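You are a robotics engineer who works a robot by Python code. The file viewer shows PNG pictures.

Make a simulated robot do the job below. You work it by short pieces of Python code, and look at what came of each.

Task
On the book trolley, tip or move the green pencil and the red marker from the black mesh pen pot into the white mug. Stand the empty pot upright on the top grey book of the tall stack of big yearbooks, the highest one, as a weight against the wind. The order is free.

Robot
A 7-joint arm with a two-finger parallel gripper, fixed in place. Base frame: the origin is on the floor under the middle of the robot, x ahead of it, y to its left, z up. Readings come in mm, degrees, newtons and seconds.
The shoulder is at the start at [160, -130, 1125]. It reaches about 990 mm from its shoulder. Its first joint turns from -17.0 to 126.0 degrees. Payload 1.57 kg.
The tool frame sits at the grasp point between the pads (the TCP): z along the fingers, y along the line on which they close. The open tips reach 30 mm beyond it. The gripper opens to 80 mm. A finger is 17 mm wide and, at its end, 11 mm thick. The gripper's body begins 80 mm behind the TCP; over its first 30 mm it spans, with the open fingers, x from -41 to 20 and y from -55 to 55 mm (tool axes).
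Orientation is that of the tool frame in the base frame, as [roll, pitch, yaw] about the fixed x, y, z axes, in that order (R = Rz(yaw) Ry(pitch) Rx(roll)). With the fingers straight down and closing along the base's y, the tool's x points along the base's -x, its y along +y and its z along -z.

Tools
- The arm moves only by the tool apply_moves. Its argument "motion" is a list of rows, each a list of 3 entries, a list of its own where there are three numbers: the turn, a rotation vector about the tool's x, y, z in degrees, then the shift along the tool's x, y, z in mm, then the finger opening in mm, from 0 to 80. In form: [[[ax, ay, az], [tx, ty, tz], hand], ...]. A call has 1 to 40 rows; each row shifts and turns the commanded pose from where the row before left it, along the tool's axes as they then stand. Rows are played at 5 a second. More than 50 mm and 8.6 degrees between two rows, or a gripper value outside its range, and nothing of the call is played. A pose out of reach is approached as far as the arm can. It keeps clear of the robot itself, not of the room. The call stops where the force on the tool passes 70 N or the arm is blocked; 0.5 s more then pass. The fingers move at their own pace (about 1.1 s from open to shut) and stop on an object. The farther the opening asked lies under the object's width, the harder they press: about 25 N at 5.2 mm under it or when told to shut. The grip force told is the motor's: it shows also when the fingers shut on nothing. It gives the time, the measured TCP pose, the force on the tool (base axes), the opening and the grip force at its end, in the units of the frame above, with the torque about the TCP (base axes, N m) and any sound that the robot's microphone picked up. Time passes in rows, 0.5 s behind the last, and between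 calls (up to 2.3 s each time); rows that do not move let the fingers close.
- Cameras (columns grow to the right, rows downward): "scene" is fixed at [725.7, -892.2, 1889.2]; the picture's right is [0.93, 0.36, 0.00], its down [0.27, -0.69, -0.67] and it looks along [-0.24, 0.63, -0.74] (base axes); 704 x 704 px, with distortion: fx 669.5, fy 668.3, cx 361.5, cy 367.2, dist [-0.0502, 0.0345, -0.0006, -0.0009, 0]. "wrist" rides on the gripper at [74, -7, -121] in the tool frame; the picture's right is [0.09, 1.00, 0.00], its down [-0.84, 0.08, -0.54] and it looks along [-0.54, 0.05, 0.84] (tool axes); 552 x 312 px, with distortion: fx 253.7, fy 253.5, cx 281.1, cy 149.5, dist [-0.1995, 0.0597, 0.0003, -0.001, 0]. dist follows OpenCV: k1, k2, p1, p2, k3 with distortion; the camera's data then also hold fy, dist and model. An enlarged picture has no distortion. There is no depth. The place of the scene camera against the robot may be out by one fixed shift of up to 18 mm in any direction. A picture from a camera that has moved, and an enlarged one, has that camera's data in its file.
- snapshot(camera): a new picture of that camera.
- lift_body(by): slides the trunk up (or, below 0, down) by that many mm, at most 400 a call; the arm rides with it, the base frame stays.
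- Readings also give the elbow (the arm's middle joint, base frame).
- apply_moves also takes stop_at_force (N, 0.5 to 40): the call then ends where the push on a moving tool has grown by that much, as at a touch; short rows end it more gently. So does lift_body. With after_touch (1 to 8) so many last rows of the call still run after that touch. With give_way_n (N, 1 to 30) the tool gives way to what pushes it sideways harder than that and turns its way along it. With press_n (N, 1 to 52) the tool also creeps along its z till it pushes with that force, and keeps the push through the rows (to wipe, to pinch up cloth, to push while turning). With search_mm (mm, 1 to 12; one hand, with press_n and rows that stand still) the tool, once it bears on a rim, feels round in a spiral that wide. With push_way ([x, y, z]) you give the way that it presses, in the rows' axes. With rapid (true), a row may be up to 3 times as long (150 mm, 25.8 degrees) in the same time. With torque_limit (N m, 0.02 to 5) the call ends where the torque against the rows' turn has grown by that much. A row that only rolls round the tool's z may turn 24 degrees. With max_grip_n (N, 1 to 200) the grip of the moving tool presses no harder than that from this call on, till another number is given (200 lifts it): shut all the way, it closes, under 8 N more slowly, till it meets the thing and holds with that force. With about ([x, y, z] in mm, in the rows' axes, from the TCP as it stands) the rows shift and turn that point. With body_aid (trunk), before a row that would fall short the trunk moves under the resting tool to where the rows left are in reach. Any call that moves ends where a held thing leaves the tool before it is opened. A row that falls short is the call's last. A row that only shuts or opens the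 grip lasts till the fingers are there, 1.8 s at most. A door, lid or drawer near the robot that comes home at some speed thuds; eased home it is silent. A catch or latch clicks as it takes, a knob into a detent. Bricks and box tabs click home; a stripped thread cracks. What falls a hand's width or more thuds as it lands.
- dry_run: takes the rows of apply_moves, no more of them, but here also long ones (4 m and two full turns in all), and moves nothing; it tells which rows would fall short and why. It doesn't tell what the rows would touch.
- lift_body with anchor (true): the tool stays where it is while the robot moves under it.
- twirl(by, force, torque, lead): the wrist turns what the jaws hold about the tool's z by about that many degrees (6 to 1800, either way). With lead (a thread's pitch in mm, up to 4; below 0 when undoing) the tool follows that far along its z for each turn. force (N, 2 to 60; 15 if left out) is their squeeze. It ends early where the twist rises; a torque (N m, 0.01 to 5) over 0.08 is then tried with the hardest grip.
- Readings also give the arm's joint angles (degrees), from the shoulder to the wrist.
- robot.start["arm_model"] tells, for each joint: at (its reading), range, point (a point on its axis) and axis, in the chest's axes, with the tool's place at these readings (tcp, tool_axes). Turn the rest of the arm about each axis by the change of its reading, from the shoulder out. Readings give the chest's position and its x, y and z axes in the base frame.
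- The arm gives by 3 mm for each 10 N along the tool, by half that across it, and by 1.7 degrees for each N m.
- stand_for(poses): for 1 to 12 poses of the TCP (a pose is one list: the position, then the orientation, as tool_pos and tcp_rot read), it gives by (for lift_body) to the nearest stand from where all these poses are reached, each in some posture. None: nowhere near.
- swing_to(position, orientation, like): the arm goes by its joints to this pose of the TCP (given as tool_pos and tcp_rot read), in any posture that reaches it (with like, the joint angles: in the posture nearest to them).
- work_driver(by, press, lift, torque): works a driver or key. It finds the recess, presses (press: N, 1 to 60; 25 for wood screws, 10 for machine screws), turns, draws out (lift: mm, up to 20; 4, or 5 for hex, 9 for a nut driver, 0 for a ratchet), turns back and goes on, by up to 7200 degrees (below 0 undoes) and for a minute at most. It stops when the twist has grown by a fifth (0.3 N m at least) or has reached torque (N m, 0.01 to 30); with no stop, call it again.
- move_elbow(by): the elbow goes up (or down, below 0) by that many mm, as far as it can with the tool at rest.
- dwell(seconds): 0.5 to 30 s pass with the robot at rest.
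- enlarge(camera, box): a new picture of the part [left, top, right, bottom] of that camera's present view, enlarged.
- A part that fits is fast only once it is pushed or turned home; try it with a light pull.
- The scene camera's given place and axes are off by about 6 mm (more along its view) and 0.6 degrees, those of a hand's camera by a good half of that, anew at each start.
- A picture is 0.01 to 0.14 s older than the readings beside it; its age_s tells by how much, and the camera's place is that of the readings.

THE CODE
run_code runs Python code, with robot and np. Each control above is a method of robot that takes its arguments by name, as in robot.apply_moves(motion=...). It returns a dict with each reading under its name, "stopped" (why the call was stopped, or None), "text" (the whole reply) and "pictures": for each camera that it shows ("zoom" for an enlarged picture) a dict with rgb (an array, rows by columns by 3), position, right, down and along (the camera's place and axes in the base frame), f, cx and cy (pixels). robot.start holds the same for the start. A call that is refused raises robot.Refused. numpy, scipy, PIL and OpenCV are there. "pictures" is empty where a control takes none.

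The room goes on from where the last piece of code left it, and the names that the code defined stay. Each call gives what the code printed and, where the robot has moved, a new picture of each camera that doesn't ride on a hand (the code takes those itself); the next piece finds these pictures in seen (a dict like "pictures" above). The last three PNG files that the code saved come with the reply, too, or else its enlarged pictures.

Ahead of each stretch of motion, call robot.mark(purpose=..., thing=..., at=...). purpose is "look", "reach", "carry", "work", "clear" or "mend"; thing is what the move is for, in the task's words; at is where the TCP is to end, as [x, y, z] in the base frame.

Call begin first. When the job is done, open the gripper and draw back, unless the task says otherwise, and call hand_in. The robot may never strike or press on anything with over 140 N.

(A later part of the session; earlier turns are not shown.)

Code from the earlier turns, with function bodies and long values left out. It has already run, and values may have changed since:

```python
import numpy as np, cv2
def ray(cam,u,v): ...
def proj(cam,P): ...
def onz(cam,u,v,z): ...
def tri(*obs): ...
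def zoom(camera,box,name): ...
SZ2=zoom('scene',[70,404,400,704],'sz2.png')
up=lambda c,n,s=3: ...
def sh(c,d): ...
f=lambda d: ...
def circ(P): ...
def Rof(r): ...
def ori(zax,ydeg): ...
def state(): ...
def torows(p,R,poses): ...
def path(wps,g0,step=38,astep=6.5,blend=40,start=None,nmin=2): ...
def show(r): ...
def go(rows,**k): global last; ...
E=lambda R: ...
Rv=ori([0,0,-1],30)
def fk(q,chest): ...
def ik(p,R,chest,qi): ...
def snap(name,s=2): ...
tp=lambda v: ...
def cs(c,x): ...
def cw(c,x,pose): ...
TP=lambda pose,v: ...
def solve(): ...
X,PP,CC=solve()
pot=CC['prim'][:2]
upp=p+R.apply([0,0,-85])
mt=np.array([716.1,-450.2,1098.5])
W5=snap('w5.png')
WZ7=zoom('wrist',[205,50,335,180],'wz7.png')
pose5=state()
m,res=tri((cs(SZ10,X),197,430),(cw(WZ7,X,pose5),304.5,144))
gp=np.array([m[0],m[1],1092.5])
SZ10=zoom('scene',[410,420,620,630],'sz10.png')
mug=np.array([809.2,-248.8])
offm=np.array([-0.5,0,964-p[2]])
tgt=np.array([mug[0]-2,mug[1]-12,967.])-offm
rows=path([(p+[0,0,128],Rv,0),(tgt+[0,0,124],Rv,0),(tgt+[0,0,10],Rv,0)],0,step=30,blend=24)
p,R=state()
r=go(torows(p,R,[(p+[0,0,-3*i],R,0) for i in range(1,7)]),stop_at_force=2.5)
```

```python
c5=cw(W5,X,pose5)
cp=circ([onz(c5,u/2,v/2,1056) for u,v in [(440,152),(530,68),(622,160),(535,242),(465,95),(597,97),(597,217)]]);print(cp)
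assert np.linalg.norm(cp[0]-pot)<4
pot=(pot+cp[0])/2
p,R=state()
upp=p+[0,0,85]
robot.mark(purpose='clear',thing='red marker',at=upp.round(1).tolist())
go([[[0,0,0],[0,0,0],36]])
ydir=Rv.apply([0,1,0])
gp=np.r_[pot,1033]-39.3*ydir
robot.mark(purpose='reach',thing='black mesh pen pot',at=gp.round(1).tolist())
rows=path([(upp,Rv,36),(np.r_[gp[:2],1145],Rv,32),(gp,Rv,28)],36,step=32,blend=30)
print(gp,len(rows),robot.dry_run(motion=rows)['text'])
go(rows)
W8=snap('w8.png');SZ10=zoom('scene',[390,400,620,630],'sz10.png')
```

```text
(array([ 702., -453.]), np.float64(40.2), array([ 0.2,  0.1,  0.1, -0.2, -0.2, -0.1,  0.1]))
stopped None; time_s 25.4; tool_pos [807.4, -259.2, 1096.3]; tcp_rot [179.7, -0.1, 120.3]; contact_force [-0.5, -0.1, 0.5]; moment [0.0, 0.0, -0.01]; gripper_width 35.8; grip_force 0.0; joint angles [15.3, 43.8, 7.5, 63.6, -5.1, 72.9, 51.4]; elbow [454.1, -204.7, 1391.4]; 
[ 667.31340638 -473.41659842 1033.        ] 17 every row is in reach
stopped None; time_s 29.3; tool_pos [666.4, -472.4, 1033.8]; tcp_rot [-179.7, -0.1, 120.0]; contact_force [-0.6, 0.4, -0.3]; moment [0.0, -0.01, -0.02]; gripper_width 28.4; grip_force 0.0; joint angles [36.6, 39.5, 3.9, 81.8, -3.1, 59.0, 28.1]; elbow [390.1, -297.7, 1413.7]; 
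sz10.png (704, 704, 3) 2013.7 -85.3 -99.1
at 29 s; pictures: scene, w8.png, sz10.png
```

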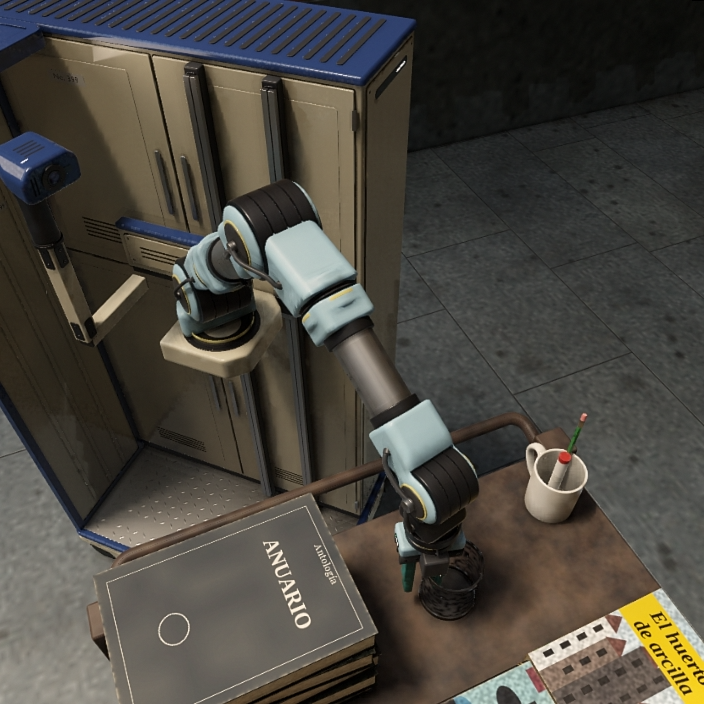

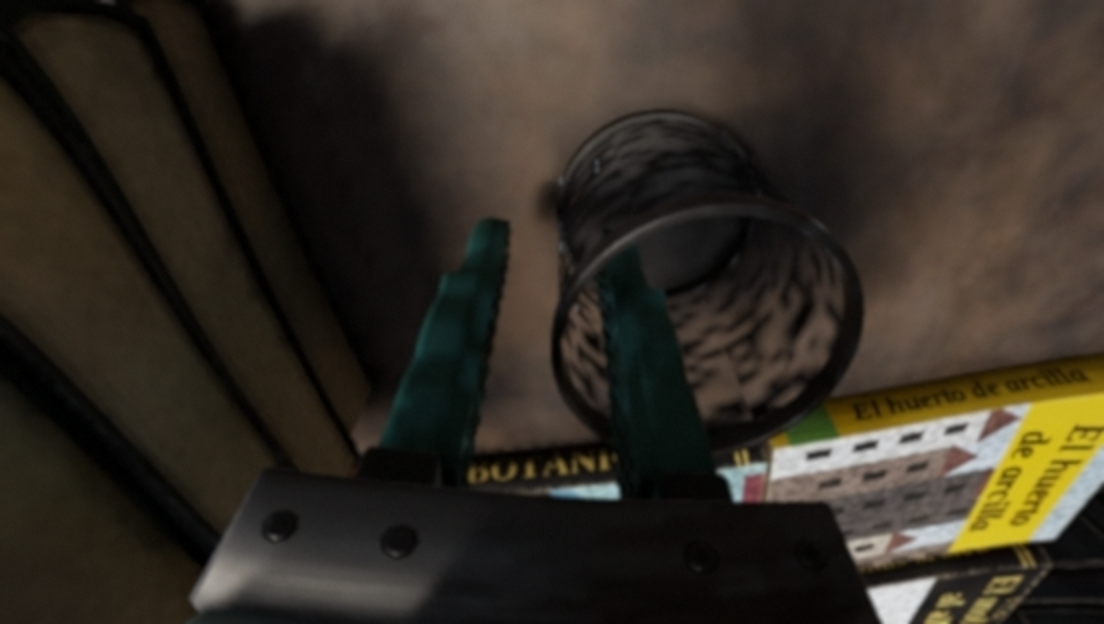

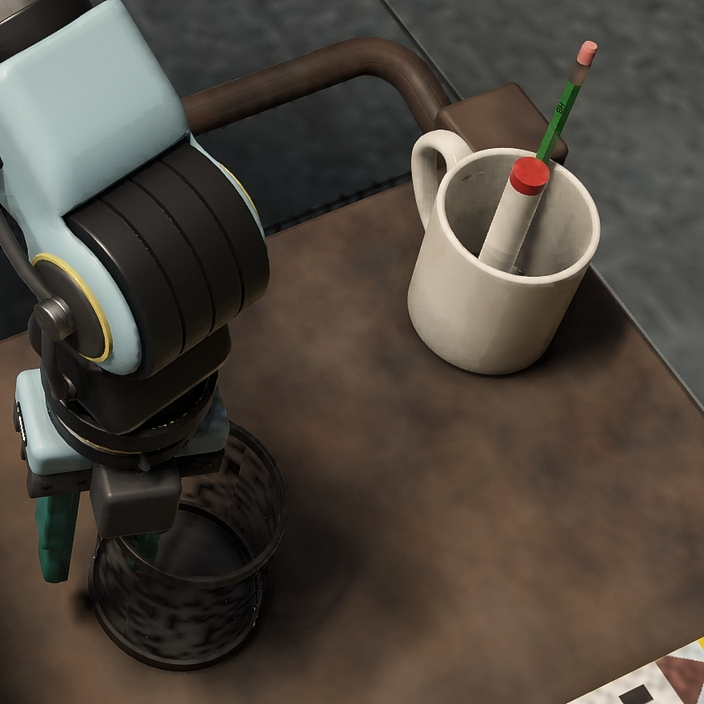

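```python
pose8=state();c8=cw(W8,X,pose8)
cp=circ([onz(c8,u/2,v/2,1056) for u,v in [(557,345),(590,268),(650,222),(730,203),(810,225),(856,300),(825,385),(580,410)]]);print(cp)
rel=pose8[1].inv().apply(np.r_[cp[0],1056]-pose8[0]);print(rel)
dy=float(np.clip(rel[1]-cp[1],-3,3));dx=float(np.clip(rel[0],-3,3));print(dx,dy)
go([[[0,0,0],[dx,dy,0],20],[[0,0,0],[0,0,0],0],[[0,0,0],[0,0,0],0]])
W9=snap('w9.png');SZ10=zoom('scene',[380,500,520,640],'sz10.png')
```

```text
(array([ 700.6, -452.9]), np.float64(39.3), array([-0.2, -0.3,  0. ,  0.2,  0. ,  0. , -0.2,  0.3]))
[ -0.17375801  39.251289   -22.40616255]
-0.1737580128175485 -0.04871100030351272
stopped None; time_s 30.7; tool_pos [665.6, -475.3, 1033.6]; tcp_rot [-179.9, -0.1, 120.1]; contact_force [0.8, 1.0, 0.5]; moment [0.03, -0.09, 0.03]; gripper_width 4.3; grip_force 24.4; joint angles [36.7, 39.6, 4.0, 81.7, -3.0, 59.0, 27.9]; elbow [391.7, -297.3, 1412.6]; 
sz10.png (704, 704, 3) 3296.6 -88.5 -656.7
at 31 s; pictures: scene, w9.png, sz10.png
```

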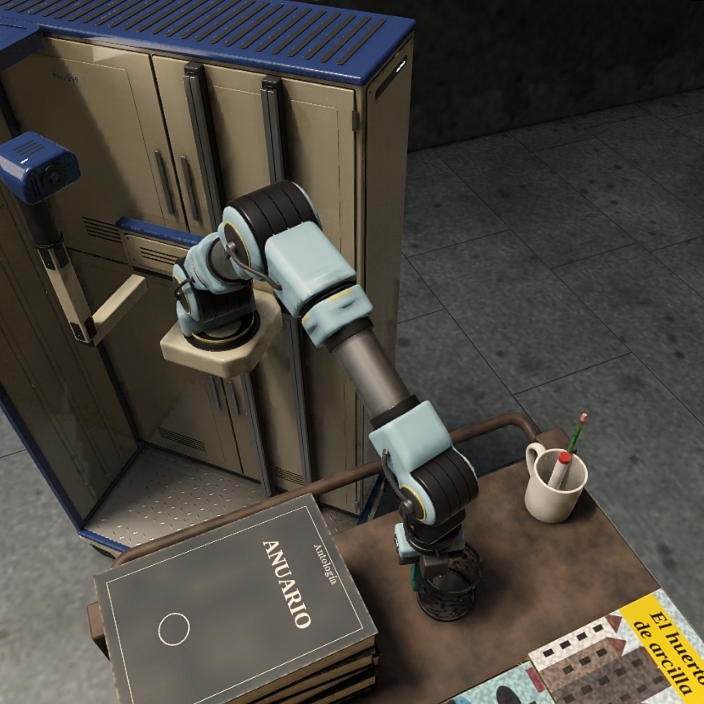

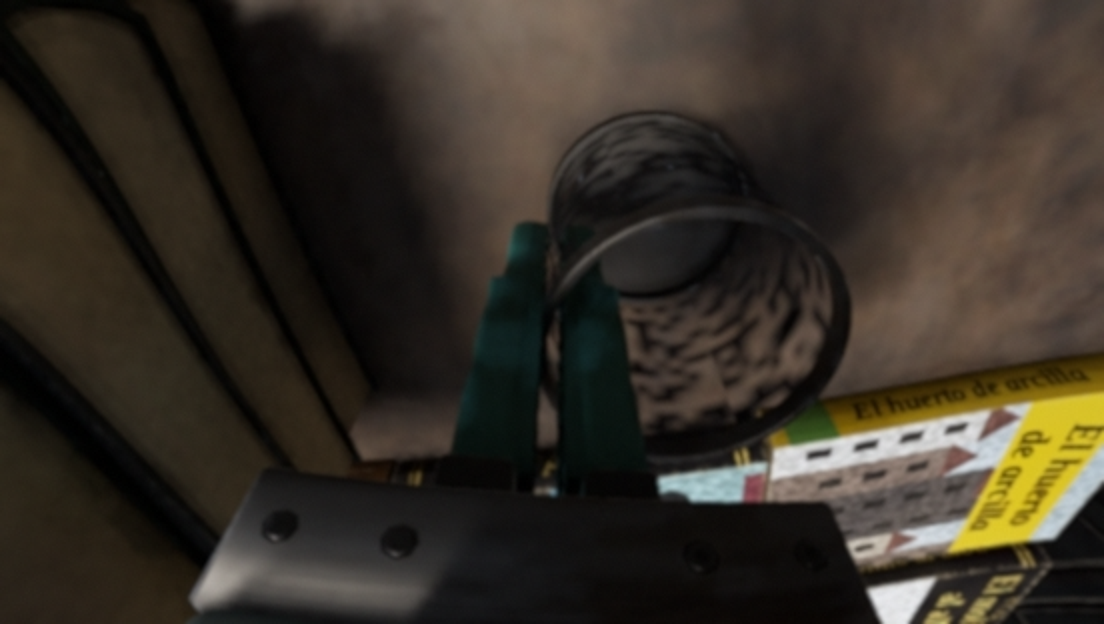

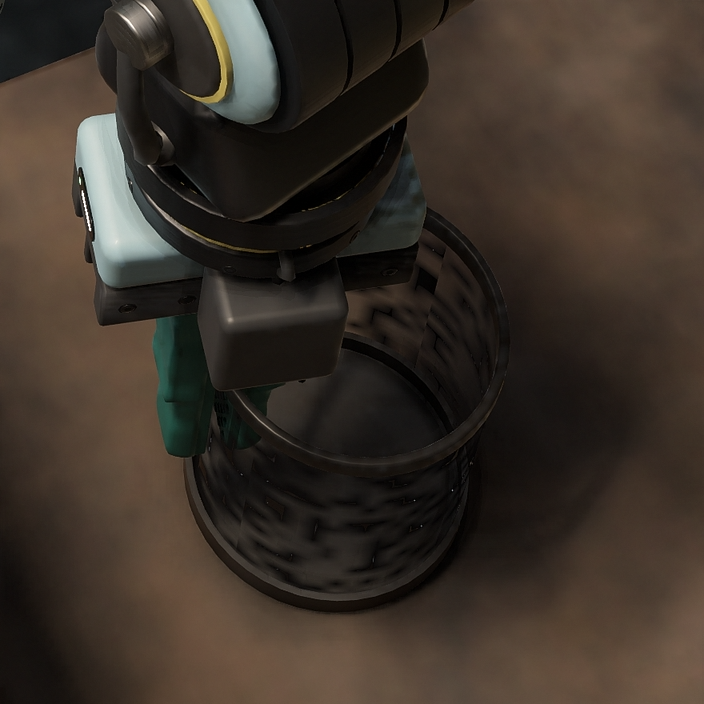

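```python
cb=[onz(cs(SZ2,X),*q,1171.5) for q in [(516,218),(657,516),(52,397)]];bookc=(cb[1]+cb[2])/2;print(cb,bookc)
p,R=state()
tgt=np.r_[bookc[:2],1171.5+(p[2]-961.5)]-39*ydir
robot.mark(purpose='carry',thing='black mesh pen pot',at=tgt.round(1).tolist())
rows=path([(np.r_[p[:2],1288],Rv,0),(np.r_[tgt[:2],1288],Rv,0),(tgt+[0,0,13],Rv,0)],0,step=30,blend=55)
d=robot.dry_run(motion=rows)['text'];print(tgt,len(rows),d)
assert 'every row' in d
go(rows)
W10=snap('w10.png');SZ11=zoom('scene',[80,400,384,704],'sz11.png')
```

```text
[array([ 511.94907622, -485.15472409, 1171.5       ]), array([ 651.13230198, -619.67279122, 1171.5       ]), array([ 324.56120427, -678.76993337, 1171.5       ])] [ 487.84675313 -649.2213623  1171.5       ]
[ 454.07176238 -668.7213623  1243.6       ] 22 every row is in reach
stopped None; time_s 35.6; tool_pos [454.9, -665.2, 1259.1]; tcp_rot [-179.6, -0.1, 120.0]; contact_force [-0.7, 0.4, -1.2]; moment [-0.05, 0.05, -0.02]; gripper_width 4.3; grip_force 24.6; joint angles [62.3, 33.5, 2.4, 55.8, -1.7, 90.8, -0.3]; elbow [280.0, -355.2, 1441.2]; 
sz11.png (704, 704, 3) 1520.4 650.2 -74.7
at 36 s; pictures: scene, w10.png, sz11.png
```

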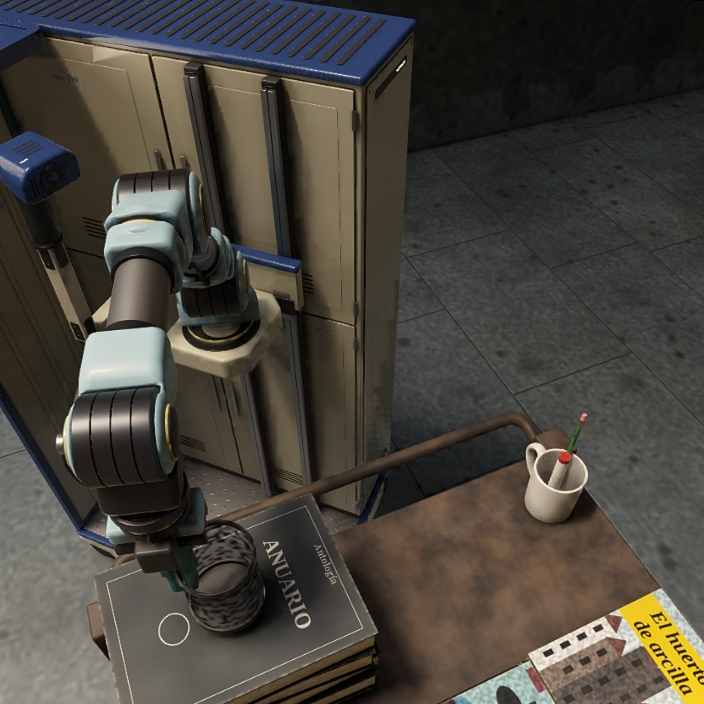

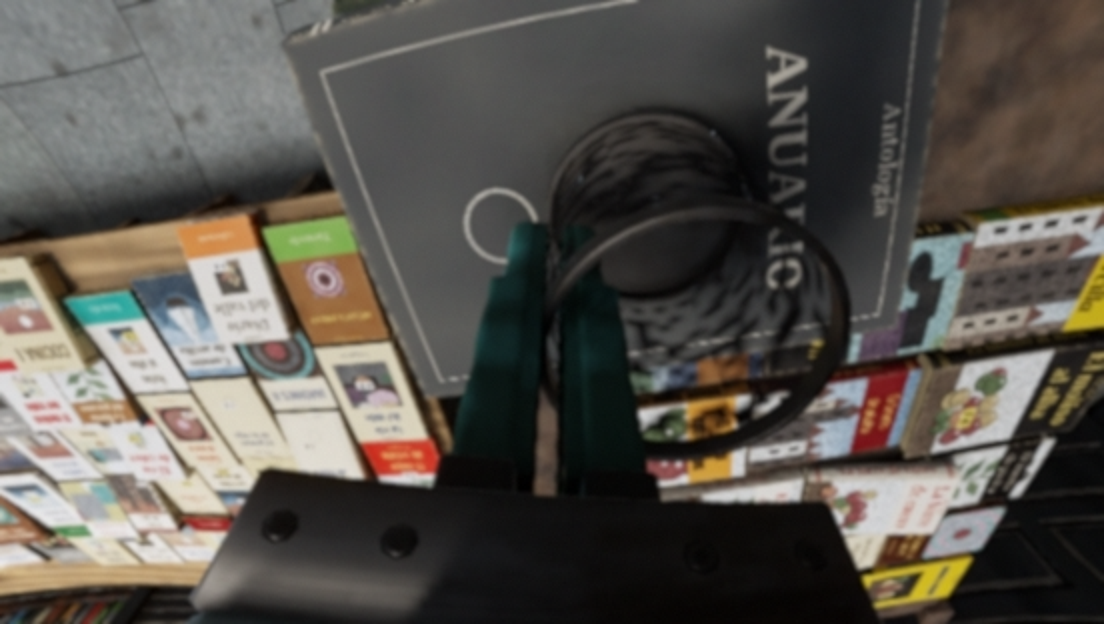

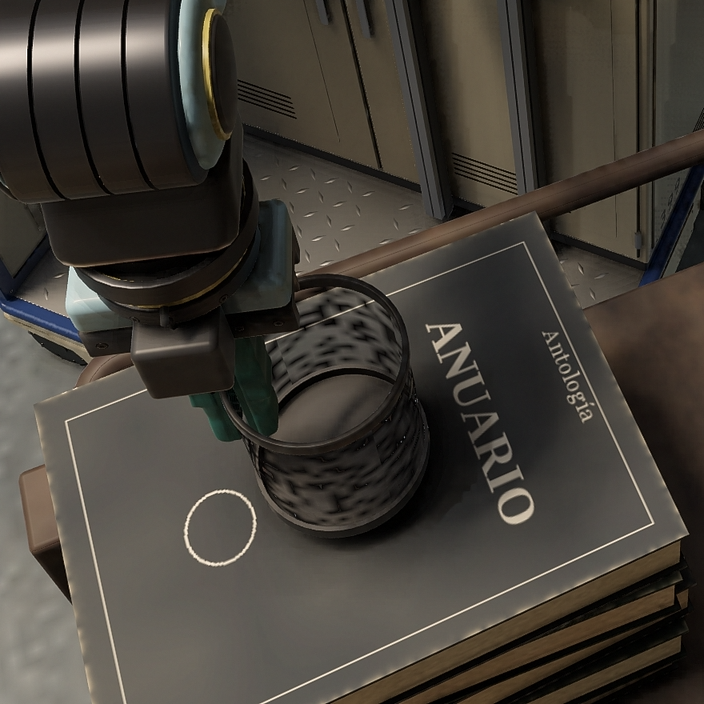

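```python
p,R=state()
r=go(torows(p,R,[(p+[0,0,-d],R,0) for d in (5,10,13,16,19,22,25)]),stop_at_force=4)
print(r['text'])
W11=snap('w11.png');SZ11=zoom('scene',[150,500,300,650],'sz11.png')
```

```text
stopped stopped in row 6: the force on the tool changed by as much as was asked; the commanded pose now lies on the row's line, as far along as the tool got; time_s 37.2; tool_pos [455.3, -666.1, 1243.6]; tcp_rot [-180.0, -0.1, 119.9]; contact_force [0.0, -0.3, -0.4]; moment [0.0, -0.06, -0.02]; gripper_width 4.3; grip_force 25.0; joint angles [62.5, 33.2, 2.4, 58.6, -1.3, 88.2, -0.4]; elbow [275.6, -353.0, 1441.3]; 
time_s: 37.2
tool_pos: [455.3, -666.1, 1243.6]
tcp_rot: [-180.0, -0.1, 119.9]
contact_force: [0.0, -0.3, -0.4]
moment: [0.0, -0.06, -0.02]
gripper_width: 4.3
grip_force: 25.0
joint angles: [62.5, 33.2, 2.4, 58.6, -1.3, 88.2, -0.4]
elbow: [275.6, -353.0, 1441.3]
joints allow a turn about the tool's z of: [190.0, -190.0]
trunk travel left (down, up): [-702.0, 88.0]
chest position: [160.1, -1.1, 1127.2]
chest axes: [[1.0, 0.0, -0.0004], [0.0, 1.0, 0.0005], [0.0004, -0.0005, 1.0]]
stopped in row 6: the force on the tool changed by as much as was asked; the commanded pose now lies on the row's line, as far along as the tool got
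sz11.png (704, 704, 3) 3073.6 984.2 -612.3
at 37 s; pictures: scene, w11.png, sz11.png
```

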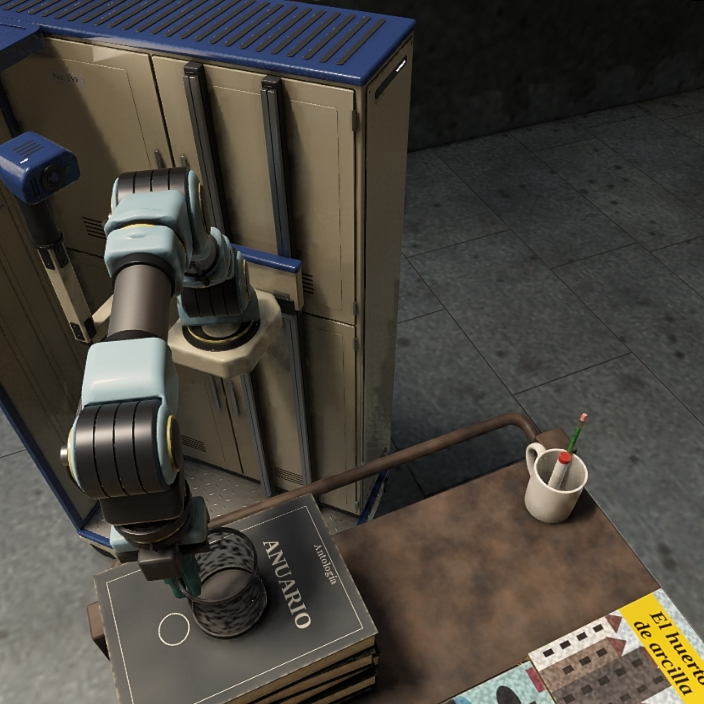

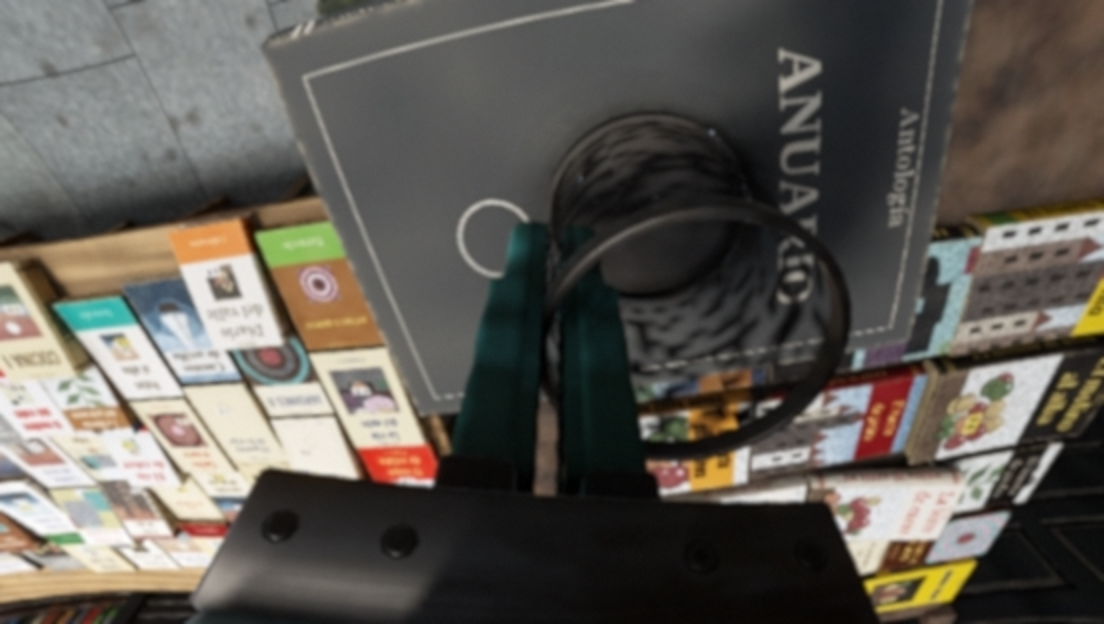

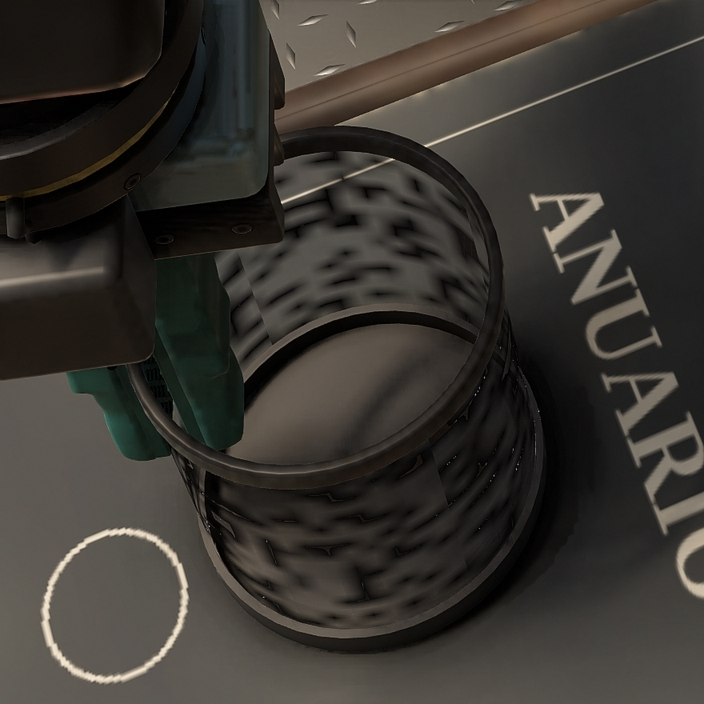

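```python
p,R=state()
end=np.array([395,-520,1365.])
robot.mark(purpose='clear',thing='black mesh pen pot',at=end.tolist())
rows=[[[0,0,0],[0,0,0],30],[[0,0,0],[0,0,0],30]]+path([(p+[0,0,82],R,30),(end,R,80)],30,step=28,blend=18)
d=robot.dry_run(motion=rows)['text'];print(d)
assert 'every row' in d
go(rows)
W12=snap('w12.png');SZ11=zoom('scene',[80,400,384,704],'sz11.png');SZ9=zoom('scene',[490,390,640,540],'sz9.png')
```

```text
every row is in reach
stopped None; time_s 40.9; tool_pos [395.8, -520.4, 1365.3]; tcp_rot [-179.8, -0.1, 119.9]; contact_force [0.3, 0.2, 0.1]; moment [-0.03, -0.01, 0.02]; gripper_width 78.5; grip_force 0.1; joint angles [60.7, 9.4, 2.3, 75.1, -0.4, 95.7, 1.6]; elbow [209.5, -219.7, 1515.7]; 
sz11.png (704, 704, 3) 1520.4 650.2 -74.7
sz9.png (704, 704, 3) 3080.5 -593.0 -103.8
at 41 s; pictures: scene, w12.png, sz11.png, sz9.png
```

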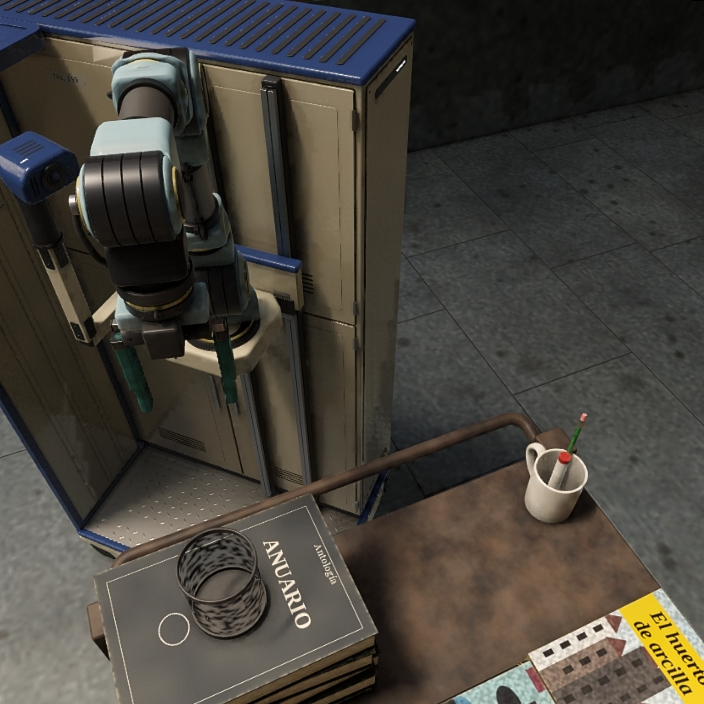

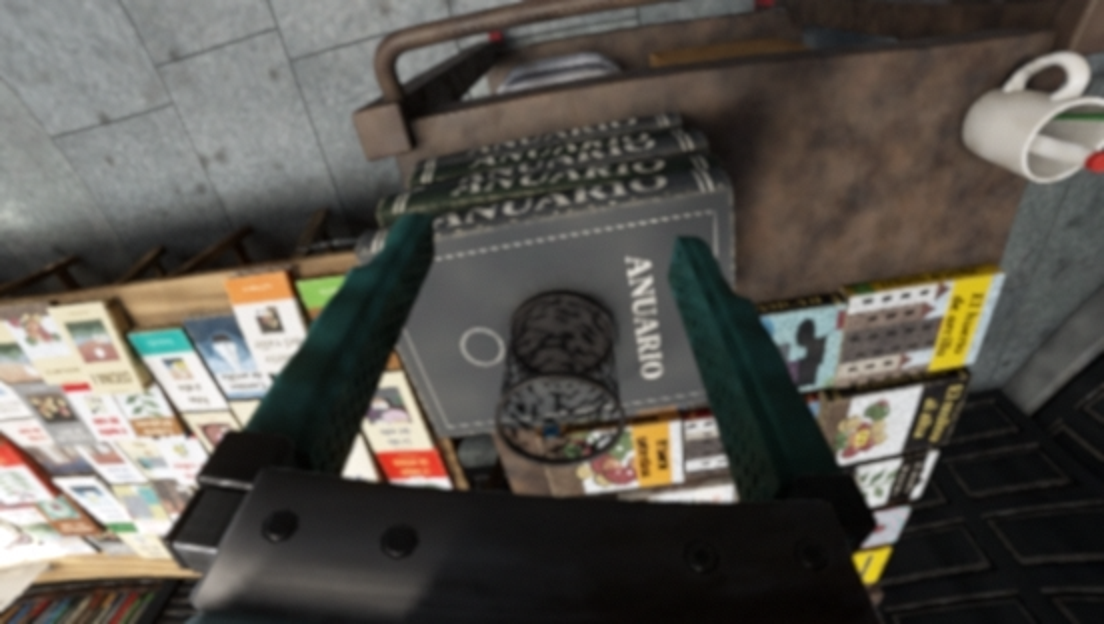

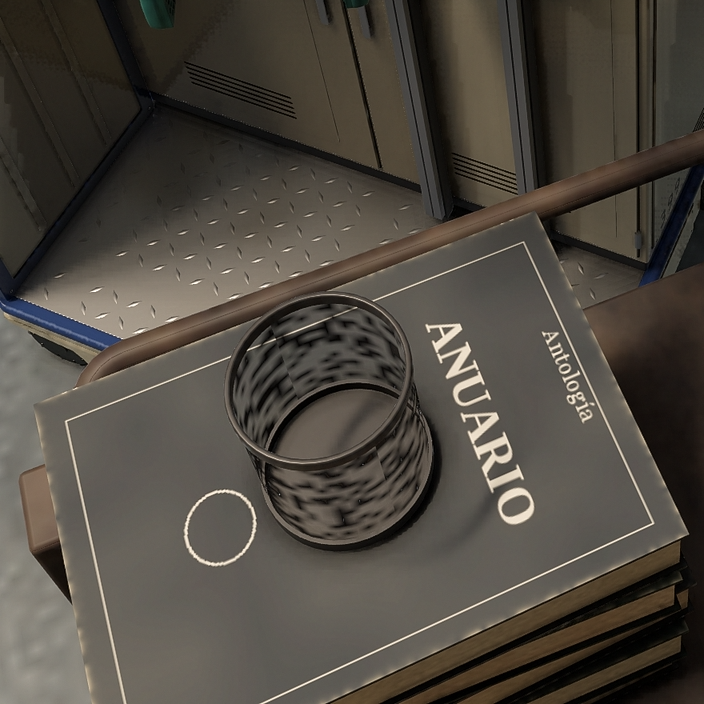

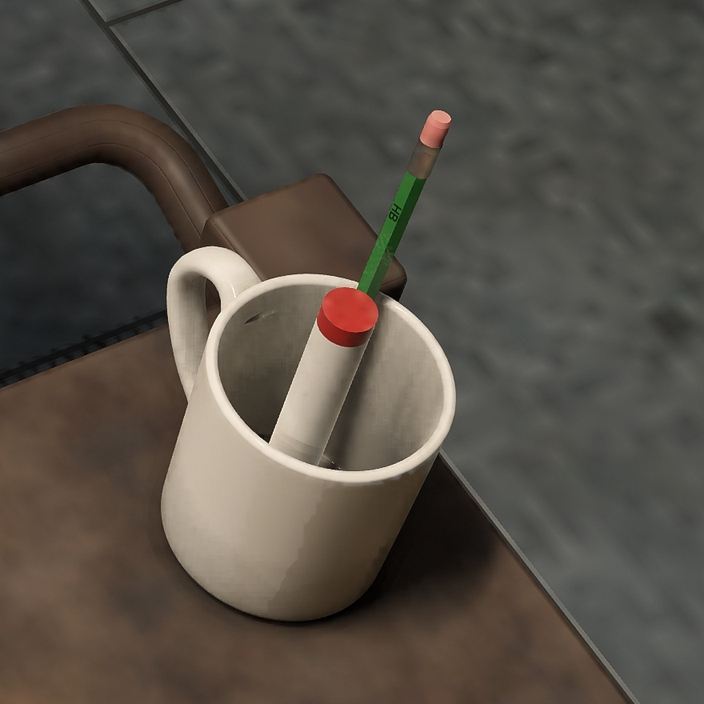

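Request:
hand_in()

```text
Handed in.
```

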